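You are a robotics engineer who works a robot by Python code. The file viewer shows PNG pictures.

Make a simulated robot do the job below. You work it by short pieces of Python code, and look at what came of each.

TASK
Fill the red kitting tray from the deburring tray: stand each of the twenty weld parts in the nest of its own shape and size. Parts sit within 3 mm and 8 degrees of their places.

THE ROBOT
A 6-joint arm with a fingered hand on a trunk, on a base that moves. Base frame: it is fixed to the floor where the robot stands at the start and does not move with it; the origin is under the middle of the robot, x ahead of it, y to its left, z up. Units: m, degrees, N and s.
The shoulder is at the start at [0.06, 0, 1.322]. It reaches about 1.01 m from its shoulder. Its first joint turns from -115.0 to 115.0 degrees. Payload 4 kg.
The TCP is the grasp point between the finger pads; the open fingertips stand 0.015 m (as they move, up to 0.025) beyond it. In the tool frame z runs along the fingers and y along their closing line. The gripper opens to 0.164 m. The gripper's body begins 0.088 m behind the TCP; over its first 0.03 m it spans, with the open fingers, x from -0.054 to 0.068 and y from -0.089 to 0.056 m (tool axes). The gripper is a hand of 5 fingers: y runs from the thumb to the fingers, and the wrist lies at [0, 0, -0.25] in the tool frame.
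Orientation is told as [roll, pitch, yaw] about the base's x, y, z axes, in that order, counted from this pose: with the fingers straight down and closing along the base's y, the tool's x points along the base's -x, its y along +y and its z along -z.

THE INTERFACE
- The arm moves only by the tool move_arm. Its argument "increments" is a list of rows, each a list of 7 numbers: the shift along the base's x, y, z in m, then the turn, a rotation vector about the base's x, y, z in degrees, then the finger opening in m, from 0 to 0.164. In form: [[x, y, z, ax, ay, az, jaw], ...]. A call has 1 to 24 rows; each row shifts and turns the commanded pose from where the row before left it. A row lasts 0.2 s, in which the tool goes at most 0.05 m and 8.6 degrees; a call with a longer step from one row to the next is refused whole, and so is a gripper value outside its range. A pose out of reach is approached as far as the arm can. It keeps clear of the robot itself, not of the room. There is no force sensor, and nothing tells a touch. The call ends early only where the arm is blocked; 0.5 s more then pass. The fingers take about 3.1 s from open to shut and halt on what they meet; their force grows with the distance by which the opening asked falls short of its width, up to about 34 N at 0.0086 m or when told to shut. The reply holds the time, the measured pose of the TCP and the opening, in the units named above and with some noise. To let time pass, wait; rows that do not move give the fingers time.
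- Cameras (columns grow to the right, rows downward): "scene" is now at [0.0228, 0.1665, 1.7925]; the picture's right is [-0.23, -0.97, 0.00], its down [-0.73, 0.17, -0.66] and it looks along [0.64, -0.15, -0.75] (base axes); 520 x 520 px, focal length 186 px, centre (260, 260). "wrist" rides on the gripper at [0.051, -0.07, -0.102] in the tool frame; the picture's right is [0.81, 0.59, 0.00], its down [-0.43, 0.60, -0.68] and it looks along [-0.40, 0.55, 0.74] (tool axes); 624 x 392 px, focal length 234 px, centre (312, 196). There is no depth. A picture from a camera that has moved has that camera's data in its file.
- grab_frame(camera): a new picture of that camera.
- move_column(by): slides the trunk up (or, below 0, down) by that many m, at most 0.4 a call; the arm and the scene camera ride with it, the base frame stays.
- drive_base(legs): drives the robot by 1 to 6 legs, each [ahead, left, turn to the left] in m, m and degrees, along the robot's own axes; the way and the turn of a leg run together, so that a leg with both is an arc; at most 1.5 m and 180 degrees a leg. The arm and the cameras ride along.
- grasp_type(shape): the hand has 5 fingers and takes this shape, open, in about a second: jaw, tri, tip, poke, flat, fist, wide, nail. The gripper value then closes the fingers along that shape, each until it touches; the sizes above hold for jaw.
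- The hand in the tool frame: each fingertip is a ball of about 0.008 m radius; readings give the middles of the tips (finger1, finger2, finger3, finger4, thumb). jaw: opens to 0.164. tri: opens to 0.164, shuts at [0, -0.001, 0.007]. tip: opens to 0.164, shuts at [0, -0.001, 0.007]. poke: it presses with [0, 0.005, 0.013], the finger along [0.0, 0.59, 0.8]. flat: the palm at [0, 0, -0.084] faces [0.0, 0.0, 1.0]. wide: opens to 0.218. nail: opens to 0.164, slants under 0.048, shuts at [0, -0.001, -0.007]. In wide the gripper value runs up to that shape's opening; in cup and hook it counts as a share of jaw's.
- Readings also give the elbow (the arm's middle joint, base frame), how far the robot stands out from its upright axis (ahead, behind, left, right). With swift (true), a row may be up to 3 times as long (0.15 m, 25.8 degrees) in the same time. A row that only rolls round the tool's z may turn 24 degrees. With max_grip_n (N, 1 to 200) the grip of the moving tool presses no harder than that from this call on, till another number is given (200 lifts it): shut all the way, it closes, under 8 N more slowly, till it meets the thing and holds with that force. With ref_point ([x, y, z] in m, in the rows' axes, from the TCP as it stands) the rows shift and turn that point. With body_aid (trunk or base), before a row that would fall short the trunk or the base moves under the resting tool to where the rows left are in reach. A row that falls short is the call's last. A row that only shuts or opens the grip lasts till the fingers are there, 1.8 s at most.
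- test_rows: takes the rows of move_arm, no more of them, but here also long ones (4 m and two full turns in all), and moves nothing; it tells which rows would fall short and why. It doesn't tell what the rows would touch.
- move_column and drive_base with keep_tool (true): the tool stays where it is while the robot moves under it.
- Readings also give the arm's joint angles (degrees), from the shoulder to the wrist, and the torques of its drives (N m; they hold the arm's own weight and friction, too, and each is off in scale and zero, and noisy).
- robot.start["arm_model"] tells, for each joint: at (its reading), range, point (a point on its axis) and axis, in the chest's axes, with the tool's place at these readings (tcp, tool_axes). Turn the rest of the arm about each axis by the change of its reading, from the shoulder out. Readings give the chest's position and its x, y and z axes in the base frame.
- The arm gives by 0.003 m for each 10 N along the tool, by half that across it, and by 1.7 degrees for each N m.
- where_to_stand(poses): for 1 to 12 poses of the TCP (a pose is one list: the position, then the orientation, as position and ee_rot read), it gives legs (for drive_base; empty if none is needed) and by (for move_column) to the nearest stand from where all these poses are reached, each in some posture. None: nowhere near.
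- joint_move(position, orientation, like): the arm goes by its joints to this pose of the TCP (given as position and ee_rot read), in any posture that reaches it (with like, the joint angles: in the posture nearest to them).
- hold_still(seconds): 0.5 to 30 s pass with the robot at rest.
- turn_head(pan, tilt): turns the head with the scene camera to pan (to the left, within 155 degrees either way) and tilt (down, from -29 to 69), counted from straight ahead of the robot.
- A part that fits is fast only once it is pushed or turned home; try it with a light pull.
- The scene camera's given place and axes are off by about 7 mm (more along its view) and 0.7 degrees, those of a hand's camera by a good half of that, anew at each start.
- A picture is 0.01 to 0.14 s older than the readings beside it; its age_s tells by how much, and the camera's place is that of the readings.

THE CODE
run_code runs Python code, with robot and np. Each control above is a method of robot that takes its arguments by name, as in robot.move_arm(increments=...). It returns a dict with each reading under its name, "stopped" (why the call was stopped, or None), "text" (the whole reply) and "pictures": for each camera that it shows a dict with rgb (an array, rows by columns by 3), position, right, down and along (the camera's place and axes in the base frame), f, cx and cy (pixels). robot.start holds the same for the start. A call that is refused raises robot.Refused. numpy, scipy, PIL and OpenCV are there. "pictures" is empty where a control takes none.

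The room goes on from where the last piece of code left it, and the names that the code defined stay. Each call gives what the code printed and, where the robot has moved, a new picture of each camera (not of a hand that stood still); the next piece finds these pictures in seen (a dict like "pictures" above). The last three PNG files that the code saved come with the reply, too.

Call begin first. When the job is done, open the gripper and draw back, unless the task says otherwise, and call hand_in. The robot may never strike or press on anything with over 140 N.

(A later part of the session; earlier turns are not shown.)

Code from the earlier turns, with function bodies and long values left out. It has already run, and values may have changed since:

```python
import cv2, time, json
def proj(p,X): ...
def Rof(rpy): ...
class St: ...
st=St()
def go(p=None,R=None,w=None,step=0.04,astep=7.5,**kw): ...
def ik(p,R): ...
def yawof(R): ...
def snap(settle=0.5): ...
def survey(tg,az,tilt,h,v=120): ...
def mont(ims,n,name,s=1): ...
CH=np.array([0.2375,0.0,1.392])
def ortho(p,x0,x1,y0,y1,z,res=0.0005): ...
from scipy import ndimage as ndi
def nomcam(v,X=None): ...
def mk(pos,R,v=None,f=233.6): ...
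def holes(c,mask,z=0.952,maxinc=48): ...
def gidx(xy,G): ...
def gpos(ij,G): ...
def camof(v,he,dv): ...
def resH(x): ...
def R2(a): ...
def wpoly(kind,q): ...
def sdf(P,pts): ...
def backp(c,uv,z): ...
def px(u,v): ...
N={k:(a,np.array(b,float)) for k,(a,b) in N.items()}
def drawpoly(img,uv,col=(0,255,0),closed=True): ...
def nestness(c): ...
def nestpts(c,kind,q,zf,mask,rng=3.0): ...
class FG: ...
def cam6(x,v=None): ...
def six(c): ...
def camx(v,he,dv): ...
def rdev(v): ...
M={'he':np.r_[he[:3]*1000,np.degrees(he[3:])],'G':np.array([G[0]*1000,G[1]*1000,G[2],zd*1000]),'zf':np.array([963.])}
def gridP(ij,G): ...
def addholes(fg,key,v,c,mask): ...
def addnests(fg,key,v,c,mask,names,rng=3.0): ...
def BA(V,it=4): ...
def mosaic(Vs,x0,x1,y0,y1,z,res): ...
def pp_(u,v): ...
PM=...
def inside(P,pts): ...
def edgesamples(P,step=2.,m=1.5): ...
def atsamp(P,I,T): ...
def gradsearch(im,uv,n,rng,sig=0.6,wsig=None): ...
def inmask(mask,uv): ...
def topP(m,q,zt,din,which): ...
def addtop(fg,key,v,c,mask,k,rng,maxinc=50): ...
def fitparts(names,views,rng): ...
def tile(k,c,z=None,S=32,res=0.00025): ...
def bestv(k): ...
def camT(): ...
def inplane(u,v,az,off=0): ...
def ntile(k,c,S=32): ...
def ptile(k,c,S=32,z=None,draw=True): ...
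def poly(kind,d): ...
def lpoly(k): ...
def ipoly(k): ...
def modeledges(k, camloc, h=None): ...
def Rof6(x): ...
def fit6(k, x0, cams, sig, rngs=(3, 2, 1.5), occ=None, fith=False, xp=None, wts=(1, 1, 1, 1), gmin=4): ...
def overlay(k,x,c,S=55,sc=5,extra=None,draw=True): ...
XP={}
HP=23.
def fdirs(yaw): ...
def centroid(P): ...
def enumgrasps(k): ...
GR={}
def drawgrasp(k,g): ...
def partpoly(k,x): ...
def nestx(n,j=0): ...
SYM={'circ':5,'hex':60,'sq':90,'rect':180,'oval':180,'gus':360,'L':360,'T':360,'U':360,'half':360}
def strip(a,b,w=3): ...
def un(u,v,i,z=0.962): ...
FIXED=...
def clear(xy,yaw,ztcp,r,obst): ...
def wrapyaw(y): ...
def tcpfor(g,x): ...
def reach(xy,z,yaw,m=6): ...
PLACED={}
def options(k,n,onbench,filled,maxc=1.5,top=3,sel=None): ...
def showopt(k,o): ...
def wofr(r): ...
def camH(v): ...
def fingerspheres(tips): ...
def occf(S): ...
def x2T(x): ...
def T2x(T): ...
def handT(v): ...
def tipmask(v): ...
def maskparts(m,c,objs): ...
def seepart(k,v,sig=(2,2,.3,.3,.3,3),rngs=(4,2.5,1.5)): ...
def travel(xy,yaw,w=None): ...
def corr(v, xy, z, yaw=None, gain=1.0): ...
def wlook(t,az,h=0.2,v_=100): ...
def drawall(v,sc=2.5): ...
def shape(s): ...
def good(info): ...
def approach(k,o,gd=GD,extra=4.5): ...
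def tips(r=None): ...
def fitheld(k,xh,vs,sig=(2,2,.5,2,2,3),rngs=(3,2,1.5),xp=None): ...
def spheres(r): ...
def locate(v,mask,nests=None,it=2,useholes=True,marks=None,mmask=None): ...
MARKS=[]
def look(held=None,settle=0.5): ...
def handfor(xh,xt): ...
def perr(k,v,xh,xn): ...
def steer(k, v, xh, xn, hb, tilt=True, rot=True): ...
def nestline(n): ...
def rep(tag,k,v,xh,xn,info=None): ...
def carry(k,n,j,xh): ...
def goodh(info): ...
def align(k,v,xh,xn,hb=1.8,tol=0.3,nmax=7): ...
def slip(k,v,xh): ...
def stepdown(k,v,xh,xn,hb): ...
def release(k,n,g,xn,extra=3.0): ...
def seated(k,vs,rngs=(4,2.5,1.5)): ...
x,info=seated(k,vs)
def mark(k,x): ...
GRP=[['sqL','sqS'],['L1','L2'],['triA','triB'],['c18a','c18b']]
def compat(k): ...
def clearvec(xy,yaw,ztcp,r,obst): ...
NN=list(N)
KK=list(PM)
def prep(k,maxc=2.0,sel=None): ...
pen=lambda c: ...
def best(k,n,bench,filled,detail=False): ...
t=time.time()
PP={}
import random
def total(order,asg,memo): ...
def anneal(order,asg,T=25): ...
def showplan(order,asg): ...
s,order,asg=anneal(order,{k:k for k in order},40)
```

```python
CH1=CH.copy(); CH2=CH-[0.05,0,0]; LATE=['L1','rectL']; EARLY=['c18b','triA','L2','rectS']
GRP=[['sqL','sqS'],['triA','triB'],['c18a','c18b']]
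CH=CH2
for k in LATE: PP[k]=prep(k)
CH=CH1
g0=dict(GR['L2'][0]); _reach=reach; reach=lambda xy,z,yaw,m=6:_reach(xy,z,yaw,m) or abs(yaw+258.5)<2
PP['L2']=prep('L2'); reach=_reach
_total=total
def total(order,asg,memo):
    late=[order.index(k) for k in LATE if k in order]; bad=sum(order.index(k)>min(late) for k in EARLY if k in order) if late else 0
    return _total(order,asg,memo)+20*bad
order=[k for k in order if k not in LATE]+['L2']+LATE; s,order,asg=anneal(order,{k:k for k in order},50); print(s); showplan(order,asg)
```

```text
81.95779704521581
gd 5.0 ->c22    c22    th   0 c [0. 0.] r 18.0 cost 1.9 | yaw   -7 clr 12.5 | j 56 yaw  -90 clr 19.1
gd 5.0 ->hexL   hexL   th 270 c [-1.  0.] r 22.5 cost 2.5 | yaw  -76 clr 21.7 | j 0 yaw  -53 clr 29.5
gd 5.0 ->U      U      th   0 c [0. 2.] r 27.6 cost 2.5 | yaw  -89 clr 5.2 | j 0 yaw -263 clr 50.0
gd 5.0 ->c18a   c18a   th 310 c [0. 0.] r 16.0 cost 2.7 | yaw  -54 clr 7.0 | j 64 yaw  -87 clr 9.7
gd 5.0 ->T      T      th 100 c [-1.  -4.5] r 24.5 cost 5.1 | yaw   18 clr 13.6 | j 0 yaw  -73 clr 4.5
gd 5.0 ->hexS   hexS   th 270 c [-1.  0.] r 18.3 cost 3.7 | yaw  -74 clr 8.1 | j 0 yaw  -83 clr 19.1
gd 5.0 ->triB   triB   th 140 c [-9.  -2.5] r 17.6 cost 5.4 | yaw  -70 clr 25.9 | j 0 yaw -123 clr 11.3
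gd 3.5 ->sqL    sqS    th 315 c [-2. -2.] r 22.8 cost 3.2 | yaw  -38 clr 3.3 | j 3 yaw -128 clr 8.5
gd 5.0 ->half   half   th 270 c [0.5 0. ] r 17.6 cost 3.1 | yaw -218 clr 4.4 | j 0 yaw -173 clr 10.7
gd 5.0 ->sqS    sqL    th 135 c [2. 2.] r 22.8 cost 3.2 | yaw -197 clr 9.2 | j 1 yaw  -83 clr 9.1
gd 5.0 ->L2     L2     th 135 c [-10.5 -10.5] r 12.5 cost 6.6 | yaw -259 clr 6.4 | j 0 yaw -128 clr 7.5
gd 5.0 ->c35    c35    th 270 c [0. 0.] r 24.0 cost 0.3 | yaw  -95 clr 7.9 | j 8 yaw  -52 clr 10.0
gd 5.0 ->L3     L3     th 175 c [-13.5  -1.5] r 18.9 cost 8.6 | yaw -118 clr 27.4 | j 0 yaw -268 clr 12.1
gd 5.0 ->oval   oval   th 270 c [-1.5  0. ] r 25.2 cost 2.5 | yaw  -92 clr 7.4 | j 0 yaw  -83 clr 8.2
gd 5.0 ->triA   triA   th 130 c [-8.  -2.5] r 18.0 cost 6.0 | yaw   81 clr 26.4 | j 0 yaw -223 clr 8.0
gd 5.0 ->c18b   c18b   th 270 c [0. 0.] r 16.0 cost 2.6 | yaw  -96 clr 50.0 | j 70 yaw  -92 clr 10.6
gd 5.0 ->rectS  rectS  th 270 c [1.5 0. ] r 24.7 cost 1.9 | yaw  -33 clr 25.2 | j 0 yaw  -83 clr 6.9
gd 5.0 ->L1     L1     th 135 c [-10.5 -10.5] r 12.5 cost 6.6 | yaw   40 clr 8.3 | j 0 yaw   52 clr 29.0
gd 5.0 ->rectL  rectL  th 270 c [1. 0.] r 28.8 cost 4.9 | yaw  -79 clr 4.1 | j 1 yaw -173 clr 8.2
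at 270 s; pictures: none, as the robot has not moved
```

```python
def nestpts(c,kind,q,zf,mask,rng=3.0):
    P=wpoly(kind,q); E=np.roll(P,-1,0)-P; L=np.linalg.norm(E,axis=1); S=[];Nn=[]
    for a,e,l in zip(P,E,L):
        ts=[0.5] if l<7 else np.linspace(2/l,1-2/l,max(2,int(l/2.5)))
        for t in ts: S.append(a+e*t);Nn.append([e[1]/l,-e[0]/l])
    S=np.array(S);Nn=np.array(Nn); ds=np.arange(-rng,rng+2.01,0.1)
    XY=S[:,None]+Nn[:,None]*ds[None,:,None]; X=np.concatenate([XY/1000,np.full(XY.shape[:2]+(1,),zf)],-1)
    uv=proj(c,X); gd_=(uv[...,0]>1).all(1)&(uv[...,0]<622).all(1)&(uv[...,1]>1).all(1)&(uv[...,1]<390).all(1)&(((X[:,0]-c['position'])@c['along'])>0.02)
    gd_&=ndi.map_coordinates(mask,[uv[...,1]-.5,uv[...,0]-.5],order=0).min(1)>0
    d=X[:,0]-c['position']; gd_&=np.hypot(d[:,0],d[:,1])<-d[:,2]*1.35
    if gd_.sum()<4: return np.zeros((0,2))
    uv=uv[gd_]; im=c['rgb'].astype(np.float32)
    R,Gc=[ndi.map_coordinates(im[...,k],[uv[...,1]-.5,uv[...,0]-.5],order=1) for k in (0,1)]
    out=[]
    for r,g,w in zip(R,Gc,uv):
        fr,fg=r[-8:].mean(),g[-8:].mean()
        if abs(fr-fg)>22 or fg<26 or fg>150: continue
        s_=min(1,fg/80); cr=(r-g)-(fr-fg); dk=fg-g
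        k0=int(np.argmax(np.maximum(cr/130,dk/50)[::-1]>0.45*s_))
        if k0==0: continue
        k=len(r)-1-k0; seg=slice(max(0,k-16),k+1); lum=(0.4*r+0.6*g); fl=lum[-8:].mean()
        s=fl-lum if (fl-lum[seg]).max()>22*s_ and (fl-lum[k])>8*s_ else cr
        top=s[seg].max(); kk=seg.start+int(np.argmax(s[seg])); j=kk+int(np.argmax(s[kk:]<top/2))
        if j<=kk: continue
        fr_=(s[j-1]-top/2)/(s[j-1]-s[j]); out.append(w[j-1]+(w[j]-w[j-1])*fr_)
    return np.array(out).reshape(-1,2)
import warnings; warnings.filterwarnings('ignore')
J=St()
def rep(tag,k,v,xh,xn,info=None):
    x,e,h,ya=perr(k,v,xh,xn); print(' ',tag,v['n'],'err',e.round(2),'h %.1f yaw %.1f'%(h,ya),'tilt',x[3:5].round(1),'' if info is None else ('xh',xh.round(1).tolist(),info['n'],info['med']),'vis-rd',(v['dv']-rdev(v))[:3].round(1)); return x,e,h,ya
def wov(k,v,xh,n,draw=True): return overlay(k,T2x(handT(v)@x2T(xh)),v['c'],sc=4,extra=[nestline(n)] if draw else None,draw=draw)
def hov(k,v,xh): return overlay(k,xh,camH(v),sc=4)
def small(im): return cv2.resize(im,(440,440),interpolation=cv2.INTER_AREA)
def plan(k,n=None):
    o=best(k,n or asg[k],[j for j in KK if j not in PLACED and j!=k],set(PLACED.values()),True); print('gd',o['gd'],'->',o['n'],end=' '); showopt(k,o); return o
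def grip(k,xh0,force=10):
    go(w=0.0,max_grip_n=force); v1=look((k,xh0),1.2); xh1,info=fitheld(k,xh0,[v1],sig=(2,2,.4,1,1,5),rngs=(4,3,2,1.5)); print('  gripped',(xh1-xh0).round(1),info['n'],info['med'],'w',st.last['width'],'r',[round(np.hypot(*tips()[i][:2]),1) for i in (4,1,2)])
    J.ims.append(hov(k,v1,xh1)); return xh1,info
def lift(k,xh1):
    go(st.p+[0,0,0.024],step=0.008); v2=look((k,xh1)); xh,info=fitheld(k,xh1,[v2],sig=(2,2,.4,2,2,3)); print('  lifted',(xh-xh1).round(1),'xh',xh.round(1),info['n'],info['med']); J.ims.append(hov(k,v2,xh)); return xh,info
def pick(k,o):
    J.k=k;J.o=o;J.ims=[]
    v,im,okk=approach(k,o,o['gd']); J.ims+=[small(im[-1])]
    if not okk: return False
    xh1,info=grip(k,v['xh']); J.xh=xh1
    if not goodh(info) or np.hypot(*(xh1-v['xh'])[:2])>3.5: print('GRIP ODD'); return False
    J.xh,info=lift(k,xh1)
    if not goodh(info) or np.hypot(*(J.xh-xh1)[:2])>1.5 or np.hypot(*J.xh[3:5])>4: print('LIFT ODD'); return False
    return True
def insert(k,n,v,xh,xn,tries=3):
    for t in range(tries):
        v=align(k,v,xh,xn)
        if t==0: J.ims.append(wov(k,v,xh,n))
        v,h,s=stepdown(k,v,xh,xn,-2.6)
        if h<-1.4 and np.hypot(*s)<1.0:
            v,h,s=stepdown(k,v,xh,xn,-5.3)
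            if h<-3.9 and np.hypot(*s)<1.6: J.ims.append(wov(k,v,xh,n)); J.v=v; return True
        print('  not in; up again'); J.ims.append(wov(k,v,xh,n))
        go(st.p+[0,0,(6-h)/1000]); v=look((k,xh)); xh,info=fitheld(k,xh,[v],sig=(1.5,1.5,.7,3,3,3)); J.xh=xh; rep('refit',k,v,xh,xn,info)
        if not goodh(info): break
    J.v=v; return False
def place(k,o):
    n=o['n']; v,xh,xn,vs,okk=carry(k,n,o['yaw2'] if PM[k]['kind']=='circ' else o['j'],J.xh); J.xh=xh;J.xn=xn;J.v=v
    if not okk or np.abs(v['dv']-rdev(v))[:3].max()>2.3 or sum(v['n'])<2: J.ims.append(wov(k,v,xh,n)); print('CARRY ODD'); return False
    if not insert(k,n,v,xh,xn): return False
    return finish(k,o)
def finish(k,o):
    vs=release(k,o['n'],o['g'],J.xn); x,info=seated(k,vs); J.ims.append(overlay(k,x,vs[2]['c'],sc=4,extra=[nestline(o['n'])]))
    if abs(x[2]+11.5-977.3)>1.5 or np.hypot(*x[3:5])>2.5: print('NOT SEATED?'); return False
    mark(k,x); return True
def do(k,o=None,name='a.png'):
    o=o or plan(k); r=False
    try: r=pick(k,o) and place(k,o)
    finally: mont(J.ims,min(4,len(J.ims)),name,0.9)
    print(k,'DONE' if r else 'STOPPED',len(PLACED)); return r
do('c22')
```

```text
gd 5.0 -> c22 c22    th   0 c [0. 0.] r 18.0 cost 1.9 | yaw   -7 clr 12.5 | j 56 yaw  -90 clr 19.1
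hover (0, 0, 0) seen-map [ 0.4  0.4 -0.1 -0.2  0.2 -0.3] [31, 40, 7, 8] [0.23, 0.13, 0.36, 0.32]
down (0, 0, 0) seen-map [-0.9 -0.9 -0.1  0.1  0.  -0.1] err [-0.1 -0.3  0.9] [40, 40, 5, 13] [0.24, 0.33, 0.15, 0.29]
down (0, 0, 0) seen-map [-0.1 -0.   0.   0.1  0.  -0. ] err [ 0.7  0.7 -0.8] [40, 40, 4, 15] [0.28, 0.25, 0.34, 0.35]
down (0, 0, 0) seen-map [-0.4  1.   0.1  0.1 -0.   0. ] err [-0.   0.  -0.5] [40, 40, 5, 14] [0.32, 0.29, 0.62, 0.52]
  gripped [-0.3  0.8  0.2  0.8  1.6 -0.2] [19, 40, 7, 8] [0.3, 0.24, 0.15, 0.26] w 0.016 r [np.float64(15.7), np.float64(16.6), np.float64(14.6)]
  lifted [ 0.1 -0.2  0.3 -2.7  0.3 -0. ] xh [ -0.2   0.7 -13.5  -1.5   1.9  -0.2] [16, 40, 11, 6] [0.39, 0.28, 0.09, 0.08]
  over (0, 6, 0) err [ 3.75 -2.28] h 19.6 yaw 0.0 tilt [-1.3 -0.6] ('xh', [-0.1, 0.4, -13.2, -1.2, 0.4, -0.2], [30, 80, 15, 9], [0.44, 0.16, 0.27, 0.07]) vis-rd [0.9 1.9 0. ]
  h8 (0, 4, 0) err [0.26 1.29] h 7.7 yaw 0.0 tilt [ 0.3 -0. ] ('xh', [-0.1, 0.4, -13.1, -1.0, 0.7, -0.2], [51, 120, 27, 24], [0.36, 0.16, 0.26, 0.16]) vis-rd [ 0.6 -0.1  0. ]
  align (0, 4, 0) err [-1.05  0.03] h 2.0 yaw 0.0 tilt [ 0.2 -0.1]  vis-rd [ 0.2  0.2 -0.2]
  align (0, 4, 0) err [0.69 0.1 ] h 1.2 yaw 0.0 tilt [ 0.2 -0.1]  vis-rd [-0.9 -0.   0.3]
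  align (0, 4, 0) err [-0.37  0.3 ] h 1.5 yaw 0.0 tilt [ 0.2 -0.1]  vis-rd [-0.4 -0.6 -0.3]
  align (0, 4, 0) err [-0.25  0.18] h 2.4 yaw 0.0 tilt [ 0.2 -0.1]  vis-rd [-0.1  1.3  0.3]
  in (0, 5, 0) err [-0.12  0.08] h -2.6 yaw 0.0 tilt [ 0.2 -0. ]  vis-rd [-1.3  0.  -0.2]
   slip px [ 0.46 -0.21] [-0.27  0.26  0.12  1.68 -0.42  0.04] tips z [4.9, 6.0, 7.4, 4.7, 6.2] tq [-19.81, -3.65, -0.11]
  in (0, 5, 0) err [-0.12 -0.08] h -5.8 yaw 0.0 tilt [ 0.3 -0. ]  vis-rd [ 0.2  0.2 -0.6]
   slip px [0.77 0.32] [-0.54 -0.14  0.6  -0.69  0.21  0.05] tips z [4.9, 5.5, 7.4, 4.7, 6.2] tq [-20.15, -3.68, -0.17]
SEATED? c22 offset [-0.5   0.26] top 977.08 tilt [-0.1  0.4] yaw -0.5 [76, 106, 3, 30] [0.2, 0.27, nan, 0.38] sd z 0.49
c22 DONE 2
at 303 s; pictures: scene, wrist, a.png
```

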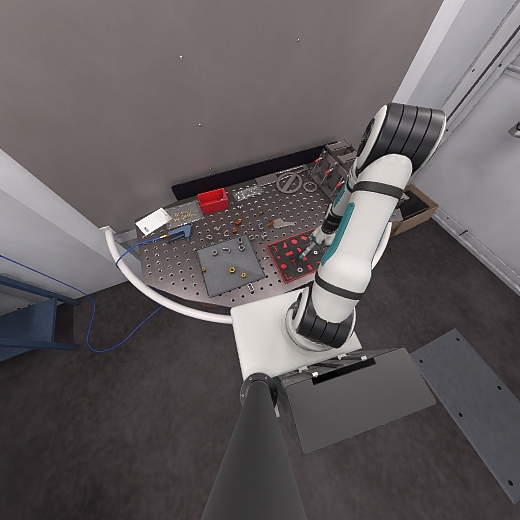

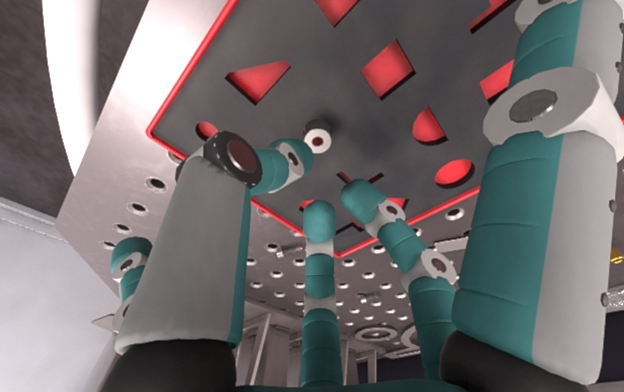

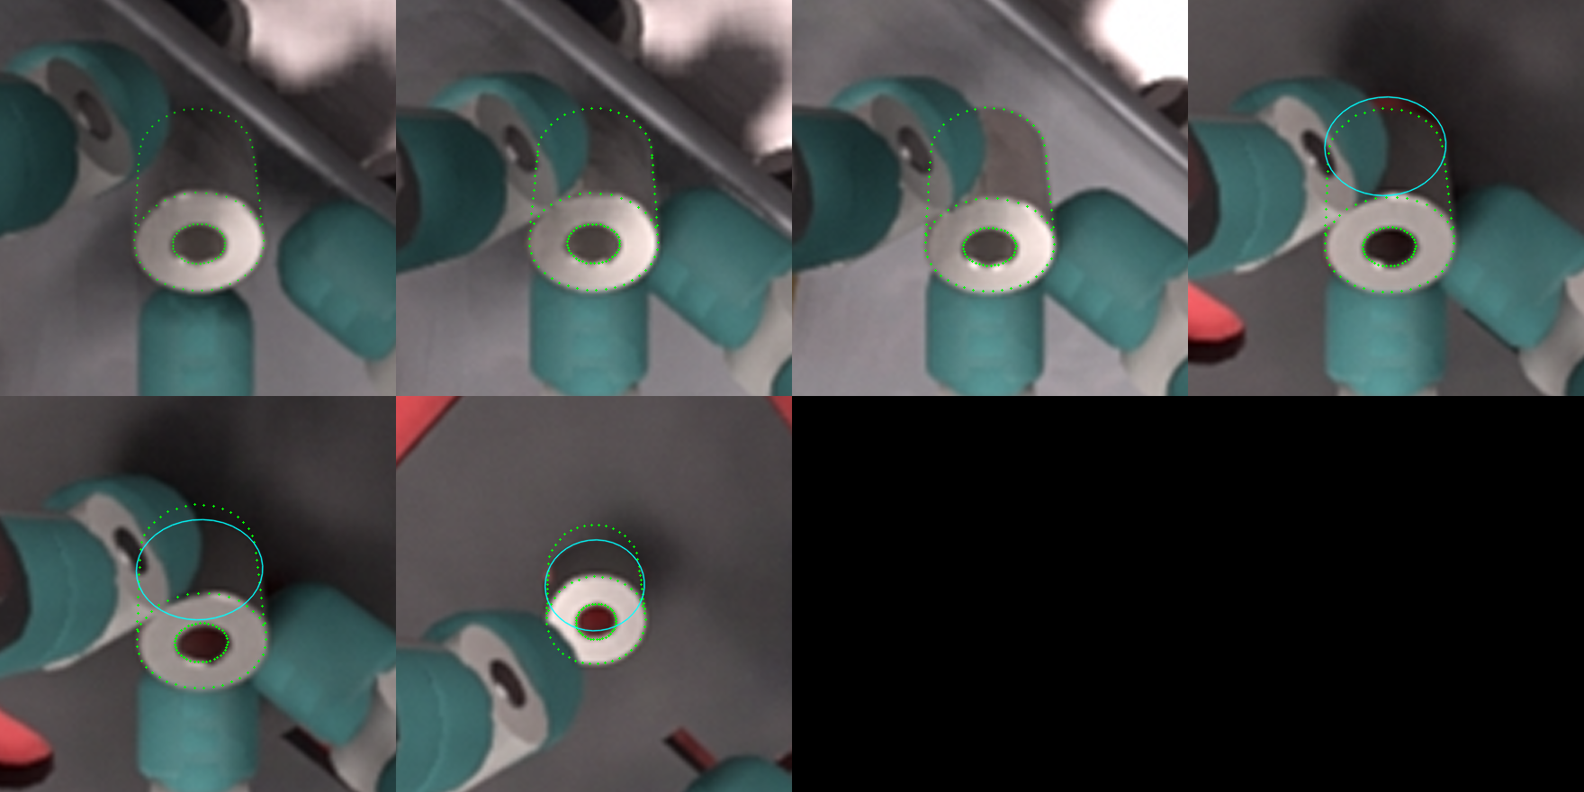

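```python
def align(k,v,xh,xn,hb=1.6,tol=0.3,nmax=8):
    for i in range(nmax):
        x,e,h,ya=perr(k,v,xh,xn); big=abs(ya)>0.4 or np.hypot(*x[3:5])>0.8
        go(*steer(k,v,xh,xn,hb,rot=big)); v=look((k,xh)); x2,info=fitheld(k,xh,[v],sig=(.6,.6,.1,.35,.35,.7),rngs=(2,1.5))
        if goodh(info): xh=x2
        x,e,h,ya=rep('align',k,v,xh,xn)
        if np.hypot(*e)<tol+0.04*i and abs(ya)<0.6 and h<hb+1: break
    return v,xh
def insert(k,n,v,xh,xn,tries=3):
    for t in range(tries):
        v,xh=align(k,v,xh,xn); J.xh=xh
        if t==0: J.ims.append(wov(k,v,xh,n))
        v,h,s=stepdown(k,v,xh,xn,-2.6)
        if h<-1.4 and np.hypot(*s)<1.0:
            v,h,s=stepdown(k,v,xh,xn,-5.3)
            if h<-3.9 and np.hypot(*s)<1.6: J.ims.append(wov(k,v,xh,n)); J.v=v; return True
        print('  not in; up again'); J.ims.append(wov(k,v,xh,n))
        go(st.p+[0,0,(6-h)/1000]); v=look((k,xh)); xh,info=fitheld(k,xh,[v],sig=(1.5,1.5,.7,3,3,3)); J.xh=xh; rep('refit',k,v,xh,xn,info)
        if not goodh(info): break
    J.v=v; return False
do('hexL')
```

```text
gd 5.0 -> hexL hexL   th 270 c [-1.  0.] r 22.5 cost 2.5 | yaw  -76 clr 21.7 | j 0 yaw  -53 clr 29.5
hover (0, 0, 0) seen-map [ 0.2  0.9 -0.3 -0.3 -0.1 -0.8] [47, 40, 22, 17] [0.37, 0.39, 0.1, 0.32]
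down (0, 0, 0) seen-map [-0.4 -0.4 -0.6 -0.4  0.   0.2] err [-0.1  0.6  2.4] [60, 40, 20, 22] [0.18, 0.28, 0.18, 0.52]
down (0, 0, 0) seen-map [-0.1 -0.5 -0.2 -0.4  0.1  2.3] err [ 0.9 -0.2  0.9] [43, 28, 13, 17] [0.2, 0.47, 0.46, 0.89]
down (0, 0, 0) seen-map [ 0.5 -0.8 -0.   0.   0.   0.8] err [-0.5  0.9 -1.1] [30, 23, 9, 6] [0.12, 0.5, 0.05, 0.82]
down (0, 0, 0) seen-map [ 0.4 -1.   0.2 -0.3 -0.   0.6] err [ 0.2 -1.6 -1.4] [60, 40, 18, 15] [0.11, 0.33, 0.15, 0.3]
  gripped [0.7 0.6 0.5 0.3 1.3 4.7] [36, 40, 15, 7] [0.12, 0.35, 0.1, 0.12] w 0.0244 r [np.float64(20.5), np.float64(19.0), np.float64(20.7)]
  lifted [ 0.6 -0.2  0.2  0.7 -0.2  0.1] xh [  2.8   1.3 -14.    1.4   1.4  95.3] [32, 40, 15, 10] [0.12, 0.34, 0.08, 0.39]
  over (0, 5, 1) err [2.51 1.66] h 19.0 yaw 1.0 tilt [1.2 1. ] ('xh', [2.4, 1.4, -13.9, 1.0, 2.8, 96.1], [66, 80, 29, 39], [0.27, 0.15, 0.87, 0.1]) vis-rd [-0.2 -0.3 -0.5]
  h8 (1, 5, 1) err [ 1.32 -0.5 ] h 7.6 yaw 0.4 tilt [-0.1  0.2] ('xh', [2.3, 1.3, -13.8, 0.9, 2.9, 96.5], [105, 120, 42, 59], [0.3, 0.2, 0.53, 0.13]) vis-rd [ 1.2  0.5 -0.1]
  align (1, 4, 1) err [-0.82 -0.22] h 1.7 yaw 0.7 tilt [-0.7 -0.1]  vis-rd [-0.4  0.3 -0.4]
  align (0, 4, 1) err [1.18 0.08] h 1.4 yaw 0.0 tilt [-0.2 -0.3]  vis-rd [0.8 0.7 0.5]
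  align (0, 4, 1) err [-0.1  -0.76] h 1.7 yaw -0.1 tilt [-0.4 -0.4]  vis-rd [ 0.3  0.3 -0.7]
  align (1, 4, 1) err [ 0.23 -0.43] h 1.6 yaw -0.4 tilt [-0.7 -0.5]  vis-rd [ 0.6  0.4 -0.1]
  align (0, 4, 1) err [ 0.01 -0.55] h 2.4 yaw -0.5 tilt [-0.2 -0.3]  vis-rd [-0.1  0.8  1.2]
  align (2, 4, 1) err [-1.7  -0.18] h 1.8 yaw 0.0 tilt [-0.1  0.3]  vis-rd [ 0.2 -0.6  0.3]
  align (0, 4, 1) err [0.23 0.05] h 1.9 yaw -0.4 tilt [0.1 0. ]  vis-rd [ 0.9  0.2 -0.4]
  in (0, 4, 1) err [ 0.13 -0.12] h -3.0 yaw -0.4 tilt [0.1 0. ]  vis-rd [-0.9  0.2 -1.3]
   slip px [-0.03  0.06] [ 0.34  0.65 -0.43  1.5  -0.42 -0.21] tips z [4.9, 5.7, 6.0, 4.7, 6.4] tq [-17.16, -2.07, -0.09]
  in (1, 3, 1) err [0.79 0.18] h -5.5 yaw -0.4 tilt [0.1 0.1]  vis-rd [-0.2 -0.5 -0.2]
   slip px [-0.02  0.07] [ 0.85  1.37 -1.14  2.35 -1.11 -0.52] tips z [4.9, 5.7, 6.0, 4.7, 6.4] tq [-17.16, -1.88, -0.13]
SEATED? hexL offset [-0.37 -0.47] top 977.81 tilt [0.2 0.8] yaw 1.8 [113, 94, 3, 58] [0.14, 0.17, nan, 0.6] sd z 0.4
hexL DONE 3
at 339 s; pictures: scene, wrist, a.png
```

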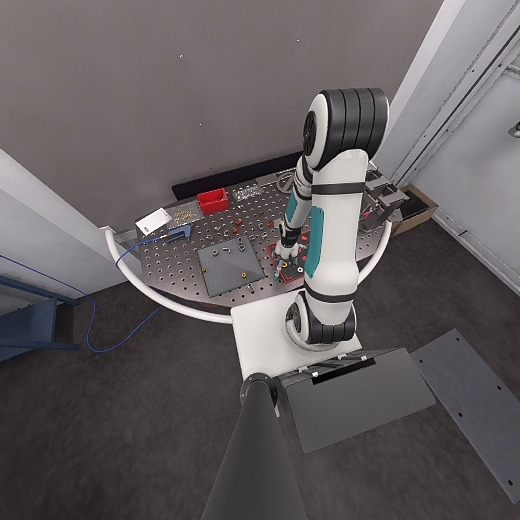

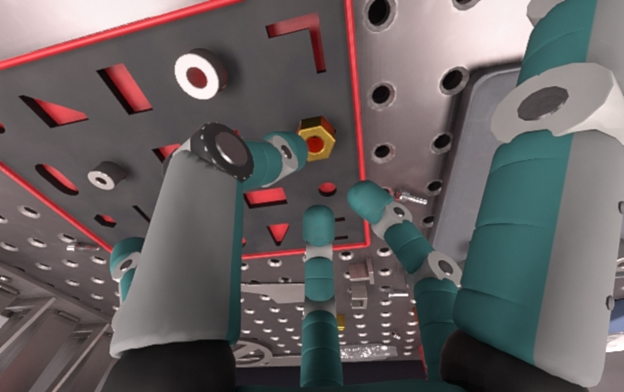

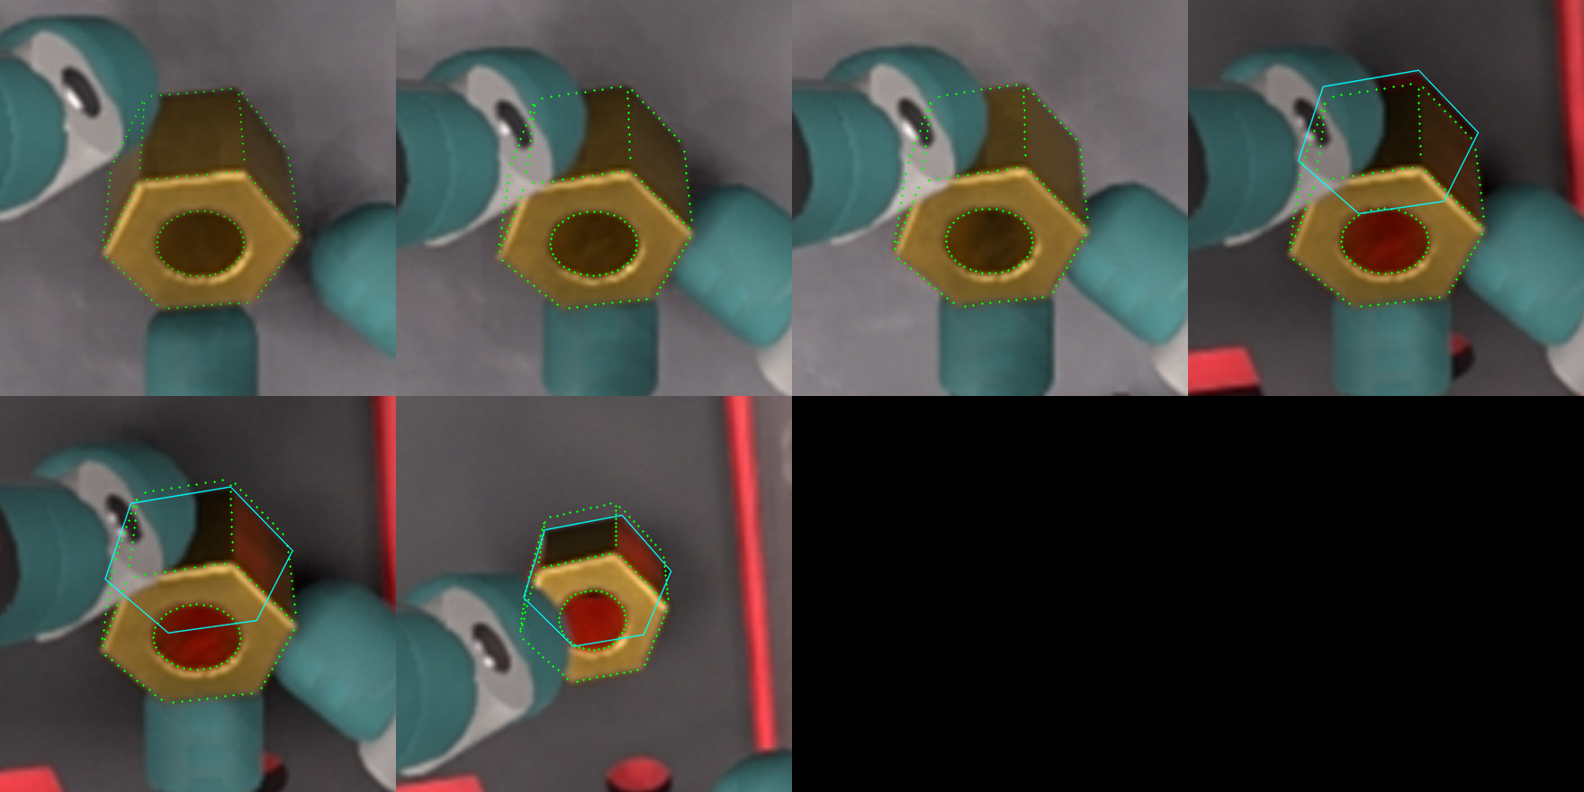

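```python
do('U')
```

```text
gd 5.0 -> U U      th   0 c [0. 2.] r 27.6 cost 2.5 | yaw  -89 clr 5.2 | j 0 yaw -263 clr 50.0
hover (2, 0, 0) seen-map [ 0.  -0.1  0.1  0.1  0.1  0.1] [76, 0, 36, 9] [0.1, None, 0.1, 0.58]
down (2, 0, 0) seen-map [ 0.   0.   0.1  0.2 -0.  -0.1] err [-0.1 -0.9  0.1] [93, 0, 28, 13] [0.14, None, 0.16, 0.32]
down (2, 0, 0) seen-map [ 0.   0.   0.1  0.1  0.  -0.2] err [0.2 0.  0.1] [93, 0, 32, 16] [0.12, None, 0.14, 0.28]
  gripped [-0.1 -0.4  0.4 -0.1  0.4  0. ] [76, 0, 32, 10] [0.15, None, 0.09, 0.18] w 0.0359 r [np.float64(25.5), np.float64(25.0), np.float64(24.1)]
  lifted [-0.1 -0.2  0.2  1.5  0.   0.7] xh [ -0.2  -2.4 -12.8   1.7   0.4   0.8] [73, 0, 12, 10] [0.07, None, 0.19, 0.25]
  over (0, 3, 0) err [ 3.27 -0.62] h 18.5 yaw -0.4 tilt [ 0.4 -1.4] ('xh', [-0.3, -2.4, -12.8, 0.2, 0.1, 0.4], [152, 0, 61, 42], [0.19, None, 0.12, 0.3]) vis-rd [-0.5 -0.7 -0. ]
  h8 (0, 2, 0) err [ 0.55 -0.52] h 8.5 yaw 0.5 tilt [-0.1 -0. ] ('xh', [-0.5, -2.4, -12.7, 0.1, 0.2, 0.7], [231, 0, 91, 63], [0.16, None, 0.26, 0.36]) vis-rd [-0.6  0.9 -0.1]
  align (0, 2, 0) err [0.32 0.19] h 2.3 yaw 0.1 tilt [-0.3  0. ]  vis-rd [-0.4  0.5  0.6]
  align (0, 2, 0) err [0.44 0.26] h 1.8 yaw 0.2 tilt [-0.1  0.1]  vis-rd [ 0.3 -0.2 -0.6]
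  align (0, 2, 0) err [0.41 0.3 ] h 1.8 yaw 0.2 tilt [-0.   0.1]  vis-rd [ 0.3 -0.2 -0.6]
  align (0, 2, 0) err [-0.37  0.22] h 1.2 yaw 0.2 tilt [0.  0.1]  vis-rd [ 1.   0.2 -1.2]
  align (0, 2, 0) err [-0.44  0.26] h 1.2 yaw 0.2 tilt [0.  0.2]  vis-rd [ 0.9  0.2 -1.1]
  align (0, 2, 0) err [ 0.19 -0.34] h 2.1 yaw 0.2 tilt [0.1 0.3]  vis-rd [-0.8  0.8  0.4]
  in (0, 2, 0) err [-0.19 -0.38] h -2.4 yaw 0.2 tilt [0.1 0.3]  vis-rd [-0.6 -1.3  0.5]
   slip px [-0.02  0.21] [ 0.63  0.68 -0.72  0.21 -0.95 -0.66] tips z [5.0, 6.0, 6.2, 4.7, 5.5] tq [-20.87, -4.3, -0.22]
  in (0, 2, 0) err [-0.36  0.27] h -5.6 yaw 0.3 tilt [0.1 0.3]  vis-rd [ 0.1  1.3 -0.3]
   slip px [-0.07  0.26] [ 0.38  0.18 -0.18 -0.44 -0.81 -0.58] tips z [5.0, 6.0, 6.2, 4.7, 5.5] tq [-20.84, -4.03, -0.2]
SEATED? U offset [-0.64  0.62] top 977.26 tilt [0.2 0.2] yaw -0.3 [217, 0, 72, 76] [0.15, None, nan, 0.3] sd z 0.47
U DONE 4
at 372 s; pictures: scene, wrist, a.png
```

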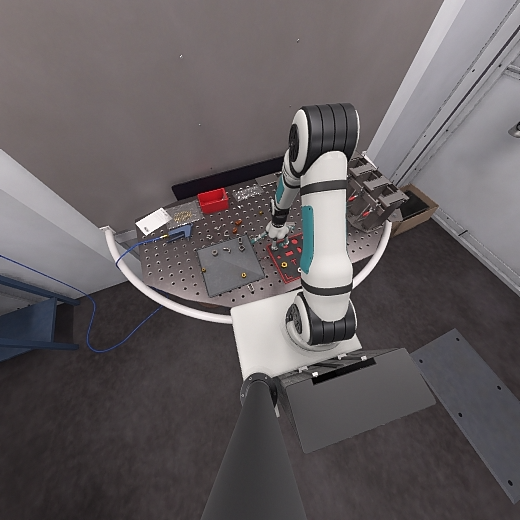

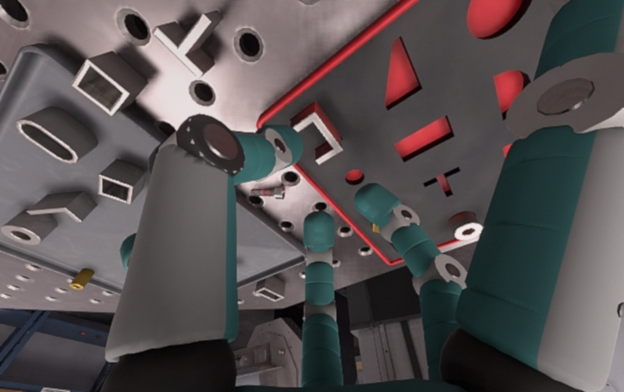

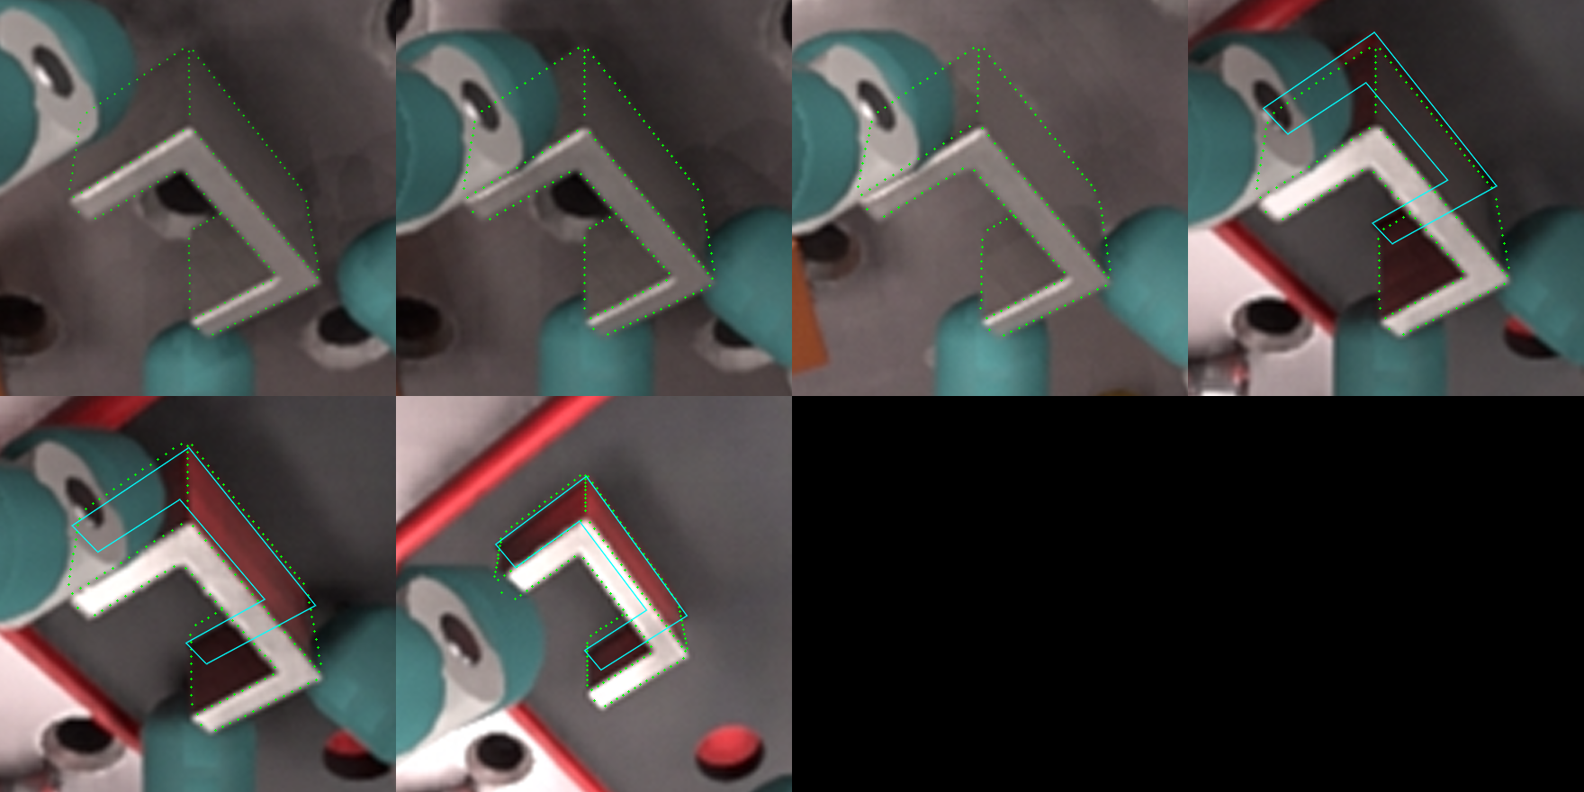

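```python
do('c18a') and do('T',name='b.png')
```

```text
gd 5.0 -> c18a c18a   th 310 c [0. 0.] r 16.0 cost 2.7 | yaw  -54 clr 7.0 | j 64 yaw  -87 clr 9.7
hover (0, 0, 0) seen-map [ 0.8 -0.3 -0.3  0.1 -0.3  0.6] [28, 32, 16, 9] [0.19, 0.28, 0.28, 0.44]
down (0, 0, 0) seen-map [-1.1 -0.1 -0.3 -0.  -0.   0.3] err [0.4 0.2 1.1] [40, 40, 11, 17] [0.3, 0.42, 0.12, 0.35]
down (0, 0, 0) seen-map [-0.8 -0.1 -0.1  0.1 -0.3  0.3] err [-0.2 -0.  -0.7] [40, 40, 12, 12] [0.26, 0.31, 0.17, 0.55]
  gripped [-0.2  0.8  0.   0.1 -0.5 -0.5] [11, 5, 6, 3] [0.6, 1.07, 0.46, 1.05] w 0.0127 r [np.float64(10.2), np.float64(18.7), np.float64(13.2)]
GRIP ODD
c18a STOPPED 4
at 386 s; pictures: scene, wrist, a.png
```

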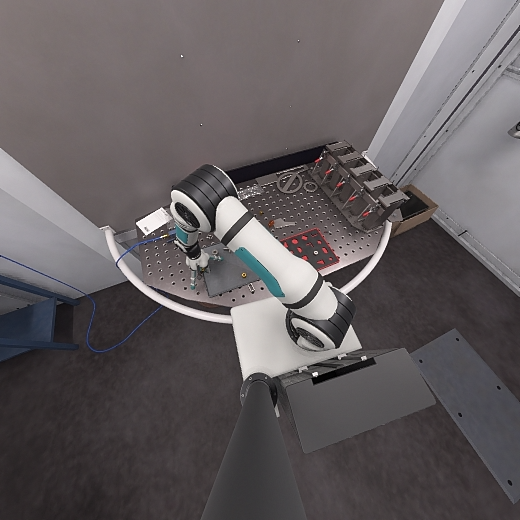

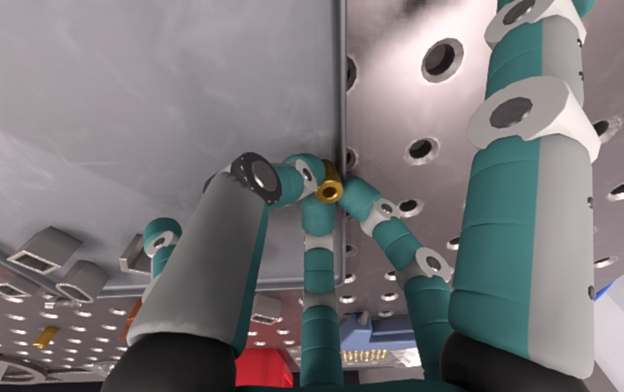

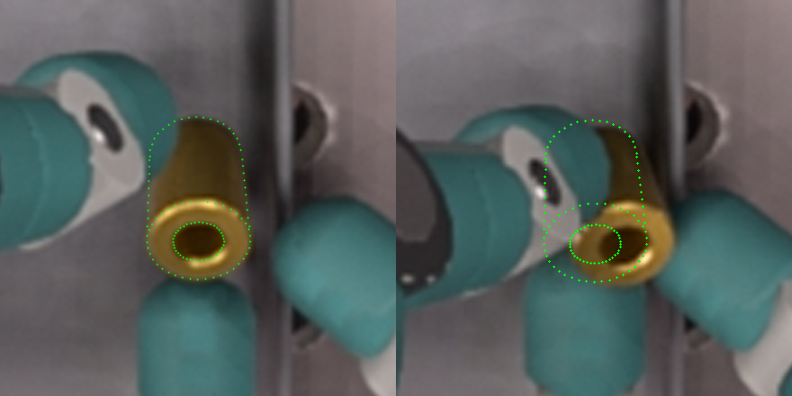

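```python
def fitheld_ms(k,xh,vs,span=6,yaws=(0,),sig=(2,2,.4,2,2,5)):
    c=camH(vs[-1]); gm=np.sqrt(sum(ndi.gaussian_gradient_magnitude(c['rgb'][...,i].astype(float),1.0)**2 for i in range(3))); gm=np.minimum(gm,25); occ=occf(fingerspheres(vs[-1]['rd']['fingertips'])); cand=[]
    for ya in yaws:
        x=xh+[0,0,0,0,0,ya]; R=Rof6(x); X,T,C=modeledges(k,R.T@(c['position']*1000-x[:3])+[0,0,HP/2]); X=(X[C<2]-[0,0,HP/2])@R.T+x[:3]
        for dx in np.arange(-span,span+.1,0.75):
            for dy in np.arange(-span,span+.1,0.75):
                Y=(X+[dx,dy,0])/1000; Y=Y[~occ(Y,c)]
                if len(Y)<10: continue
                uv=proj(c,Y); cand.append((ndi.map_coordinates(gm,[uv[:,1]-.5,uv[:,0]-.5],order=1).sum()/(len(Y)+8),x+[dx,dy,0,0,0,0]))
    x=max(cand,key=lambda a:a[0])[1]
    return fitheld(k,x,vs,sig=sig,rngs=(2.5,2,1.5))
k='c18a'; J.ims=[]
for i in range(2):
    v=look((k,J.xh),1.5); xh,info=fitheld_ms(k,J.xh,[v]); print(xh.round(1),info['n'],info['med'],tips()); J.ims.append(hov(k,v,xh))
mont(J.ims,2,'a.png',1.3)
```

```text
[ -2.9   3.2 -14.4  -0.8  -4.3  49.7] [15, 40, 9, 7] [0.33, 0.29, 0.46, 0.46] [[100.4, -32.1, 0.1], [11.6, 14.7, 7.7], [-7.8, 10.1, 6.2], [-97.5, -31.9, 0.5], [0.5, -10.2, 6.1]]
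[ -2.5   3.1 -14.4  -0.2  -5.9  50.1] [16, 40, 10, 7] [0.34, 0.32, 0.2, 0.07] [[100.4, -32.1, 0.1], [11.6, 14.7, 7.7], [-8.1, 9.9, 4.7], [-97.5, -31.9, 0.5], [0.5, -10.2, 6.1]]
at 389 s; pictures: scene, wrist, a.png
```

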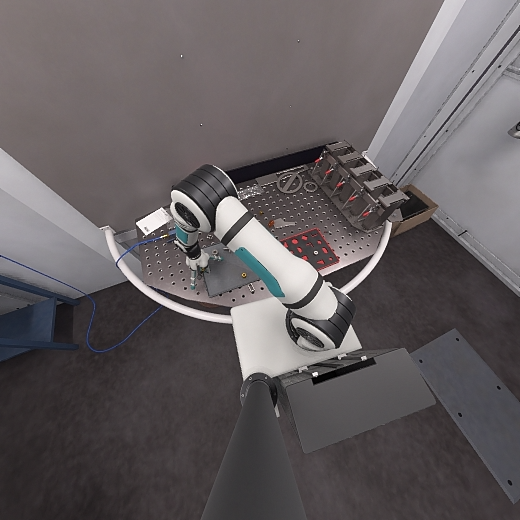

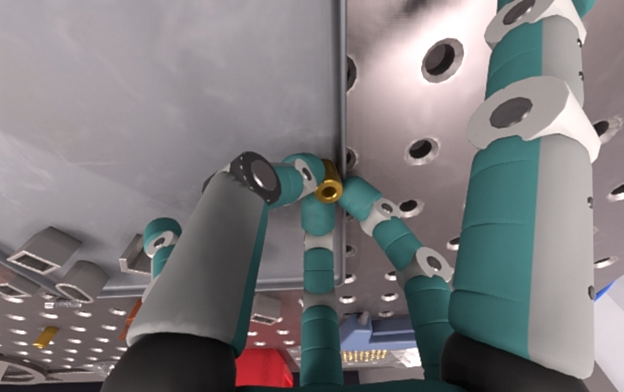

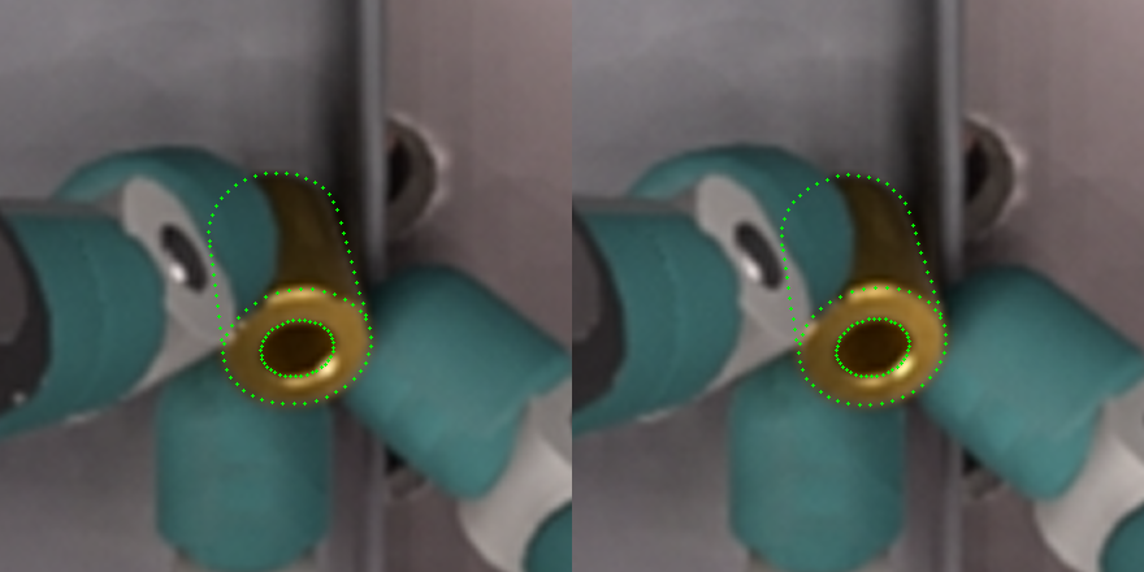

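```python
def recentre(k,o,xh):
    g=o['g']
    for i in range(4):
        v=look((k,xh)); xh=xh*[1,1,1,0,0,1]; xh,info=fitheld_ms(k,xh,[v],span=5,sig=(2,2,.3,.3,.3,4)); x=T2x(handT(v)@x2T(xh))
        if not good(info): print('bad',info); J.ims.append(hov(k,v,xh)); return None
        XP[k][:2]=x[:2]
        if PM[k]['kind']!='circ': XP[k][5]=x[5]
        xy,yaw=tcpfor(g,XP[k]); zg=XP[k][2]+12-o['gd']+6.6; e=np.r_[xy,zg]-v['pt']; ey=(yaw-yawof(v['Rt'])+180)%360-180; print('  recentre',e.round(1),round(ey,1),info['n'],info['med'])
        if np.hypot(*e[:2])<0.7 and abs(e[2])<0.9 and abs(ey)<2 or i==3: break
        go(*corr(v,xy,zg,yaw if abs(ey)>1 else None)); xh=xh.copy(); xh[:2]=-R2(-g['th'])@g['c']; xh[5]=-g['th']
    J.ims.append(hov(k,v,xh)); return xh
def rr(): return [float(round(np.hypot(*tips()[i][:2]),1)) for i in (4,1,2)]
o=J.o; J.ims=[]
go(w=wofr(16+5)); robot.hold_still(seconds=1.0)
xh0=recentre(k,o,xh)
if xh0 is not None:
    for w in (0.017,0.012):
        go(w=w,max_grip_n=8); v=look((k,xh0),1.2); xh1,info=fitheld_ms(k,xh0,[v]); print(w,(xh1-xh0).round(1),info['n'],info['med'],st.last['width'],rr(),tips()[0]); J.ims.append(hov(k,v,xh1))
mont(J.ims,3,'a.png')
```

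```text
recentre [-0.3  3.9 -0.7] -0.2 [40, 40, 16, 18] [0.28, 0.34, 0.24, 0.23]
  recentre [ 0.4 -0.3  0.3] -0.2 [40, 40, 11, 13] [0.3, 0.33, 0.22, 0.37]
0.017 [-0.2  0.2  0.1  0.8 -0.2  0.8] [38, 40, 11, 11] [0.16, 0.34, 0.19, 0.26] 0.0168 [16.9, 17.0, 16.1] [112.1, -37.0, -11.1]
0.012 [-0.3  0.5  0.   0.2 -0.5  0.8] [11, 35, 10, 6] [0.22, 0.15, 0.21, 0.31] 0.014 [13.1, 13.7, 13.7] [91.0, -30.9, 4.6]
at 398 s; pictures: scene, wrist, a.png
```

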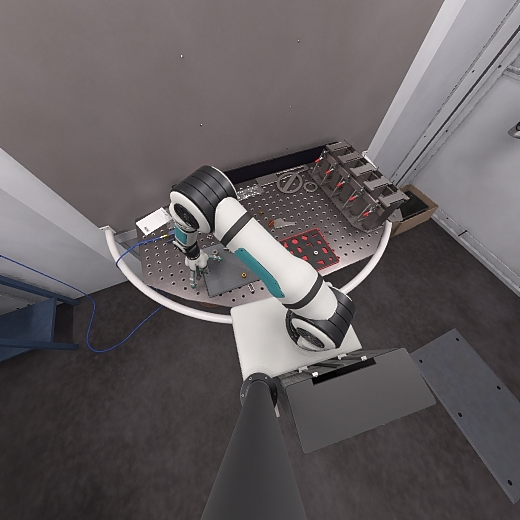

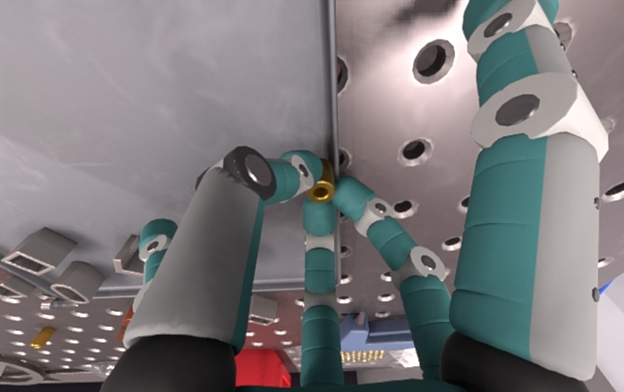

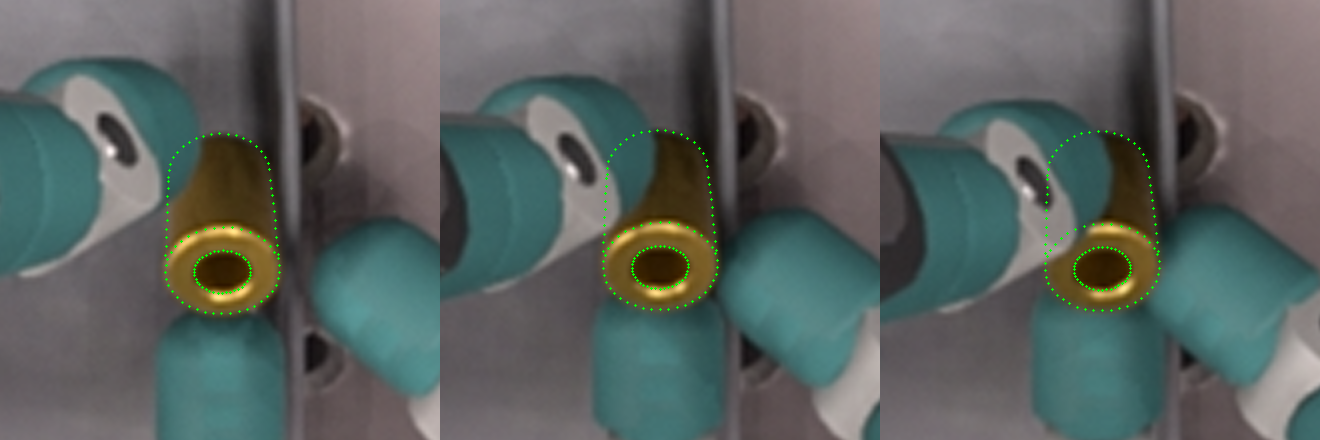

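```python
def grip(k,xh0,force=10,g=None,sq=2.6):
    g=g or J.o['g']; go(w=wofr(g['r']+0.3),max_grip_n=force); robot.hold_still(seconds=0.6); go(w=max(0,wofr(g['r']-sq))); v1=look((k,xh0),1.2)
    xh1,info=fitheld_ms(k,xh0,[v1],span=3.75,yaws=(0,) if PM[k]['kind']=='circ' else (-6,-3,0,3,6),sig=(2,2,.4,1.5,1.5,5)); print('  gripped',(xh1-xh0).round(1),info['n'],info['med'],'w',st.last['width'],'r',rr(),'idle z',tips()[0][2])
    J.ims.append(hov(k,v1,xh1)); return xh1,info
J.ims=[]; J.xh,info=lift(k,xh1)
if goodh(info) and np.hypot(*J.xh[3:5])<4: print(place(k,o))
mont(J.ims,4,'a.png',0.9)
```

```text
lifted [-0.2 -0.  -0.1  1.2  0.2  0.1] xh [   0.     0.6  -14.3    1.7   -0.4 -309. ] [12, 33, 11, 6] [0.17, 0.2, 0.28, 0.32]
  over (3, 2, 2) err [ 2.46 -2.9 ] h 19.2 yaw 0.0 tilt [-0.2  1.3] ('xh', [0.5, 0.5, -14.2, 0.1, -0.4, -309.0], [22, 68, 19, 12], [0.17, 0.22, 0.09, 0.18]) vis-rd [ 0.4  0.2 -1.3]
  h8 (3, 2, 2) err [0.79 0.01] h 8.2 yaw 0.0 tilt [0.2 0.4] ('xh', [0.5, 0.5, -14.2, -0.1, -0.3, -309.0], [33, 102, 28, 18], [0.21, 0.22, 0.11, 0.28]) vis-rd [ 0.3 -0.1 -0.7]
  align (3, 1, 2) err [-0.32  0.79] h 0.5 yaw 0.0 tilt [0.3 0.4]  vis-rd [-0.   0.9  0.1]
  align (3, 1, 2) err [0.46 0.34] h 1.7 yaw 0.0 tilt [0.4 0.4]  vis-rd [-0.5  0.5 -0.4]
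  align (3, 0, 2) err [-0.92  0.52] h 2.4 yaw 0.0 tilt [0.2 0.6]  vis-rd [ 0.3  1.3 -0.4]
  align (3, 1, 2) err [-0.39  0.47] h 1.6 yaw 0.0 tilt [0.3 0.5]  vis-rd [ 0.1  0.1 -0.7]
  align (3, 1, 2) err [ 0.56 -0.13] h 1.2 yaw 0.0 tilt [0.6 0.3]  vis-rd [-0.4  0.1 -0.4]
  align (3, 1, 2) err [ 0.83 -0.01] h 1.3 yaw 0.0 tilt [0.7 0.3]  vis-rd [-0.4  0.1 -0.4]
  align (3, 1, 2) err [-1.25  0.36] h 2.5 yaw 0.0 tilt [0.7 0.3]  vis-rd [-0.1  0.8 -0.5]
  align (3, 1, 2) err [0.1  0.19] h 1.1 yaw 0.0 tilt [0.8 0.2]  vis-rd [-0.5 -0.5 -0.4]
  in (3, 1, 2) err [-0.11  0.02] h -2.7 yaw 0.0 tilt [0.7 0.2]  vis-rd [-0.6 -0.1 -0.9]
   slip px [0.04 0.01] [-0.26 -0.17  0.4   0.53  0.31  0.05] tips z [5.5, 6.2, 6.1, 0.2, 5.9] tq [-18.93, -3.22, -0.07]
  in (3, 0, 2) err [-0.13  0.72] h -5.0 yaw 0.0 tilt [0.8 0.3]  vis-rd [ 0.2 -1.3 -0.2]
   slip px [0.1  0.04] [-0.55 -0.74  0.97 -0.4   0.35  0.02] tips z [5.5, 6.2, 5.0, 0.2, 5.9] tq [-18.74, -3.03, -0.04]
SEATED? c18a offset [-0.48  0.11] top 977.16 tilt [-0.1 -0.9] yaw -0.7 [79, 102, 5, 34] [0.2, 0.26, nan, 0.77] sd z 0.51
True
at 423 s; pictures: scene, wrist, a.png
```

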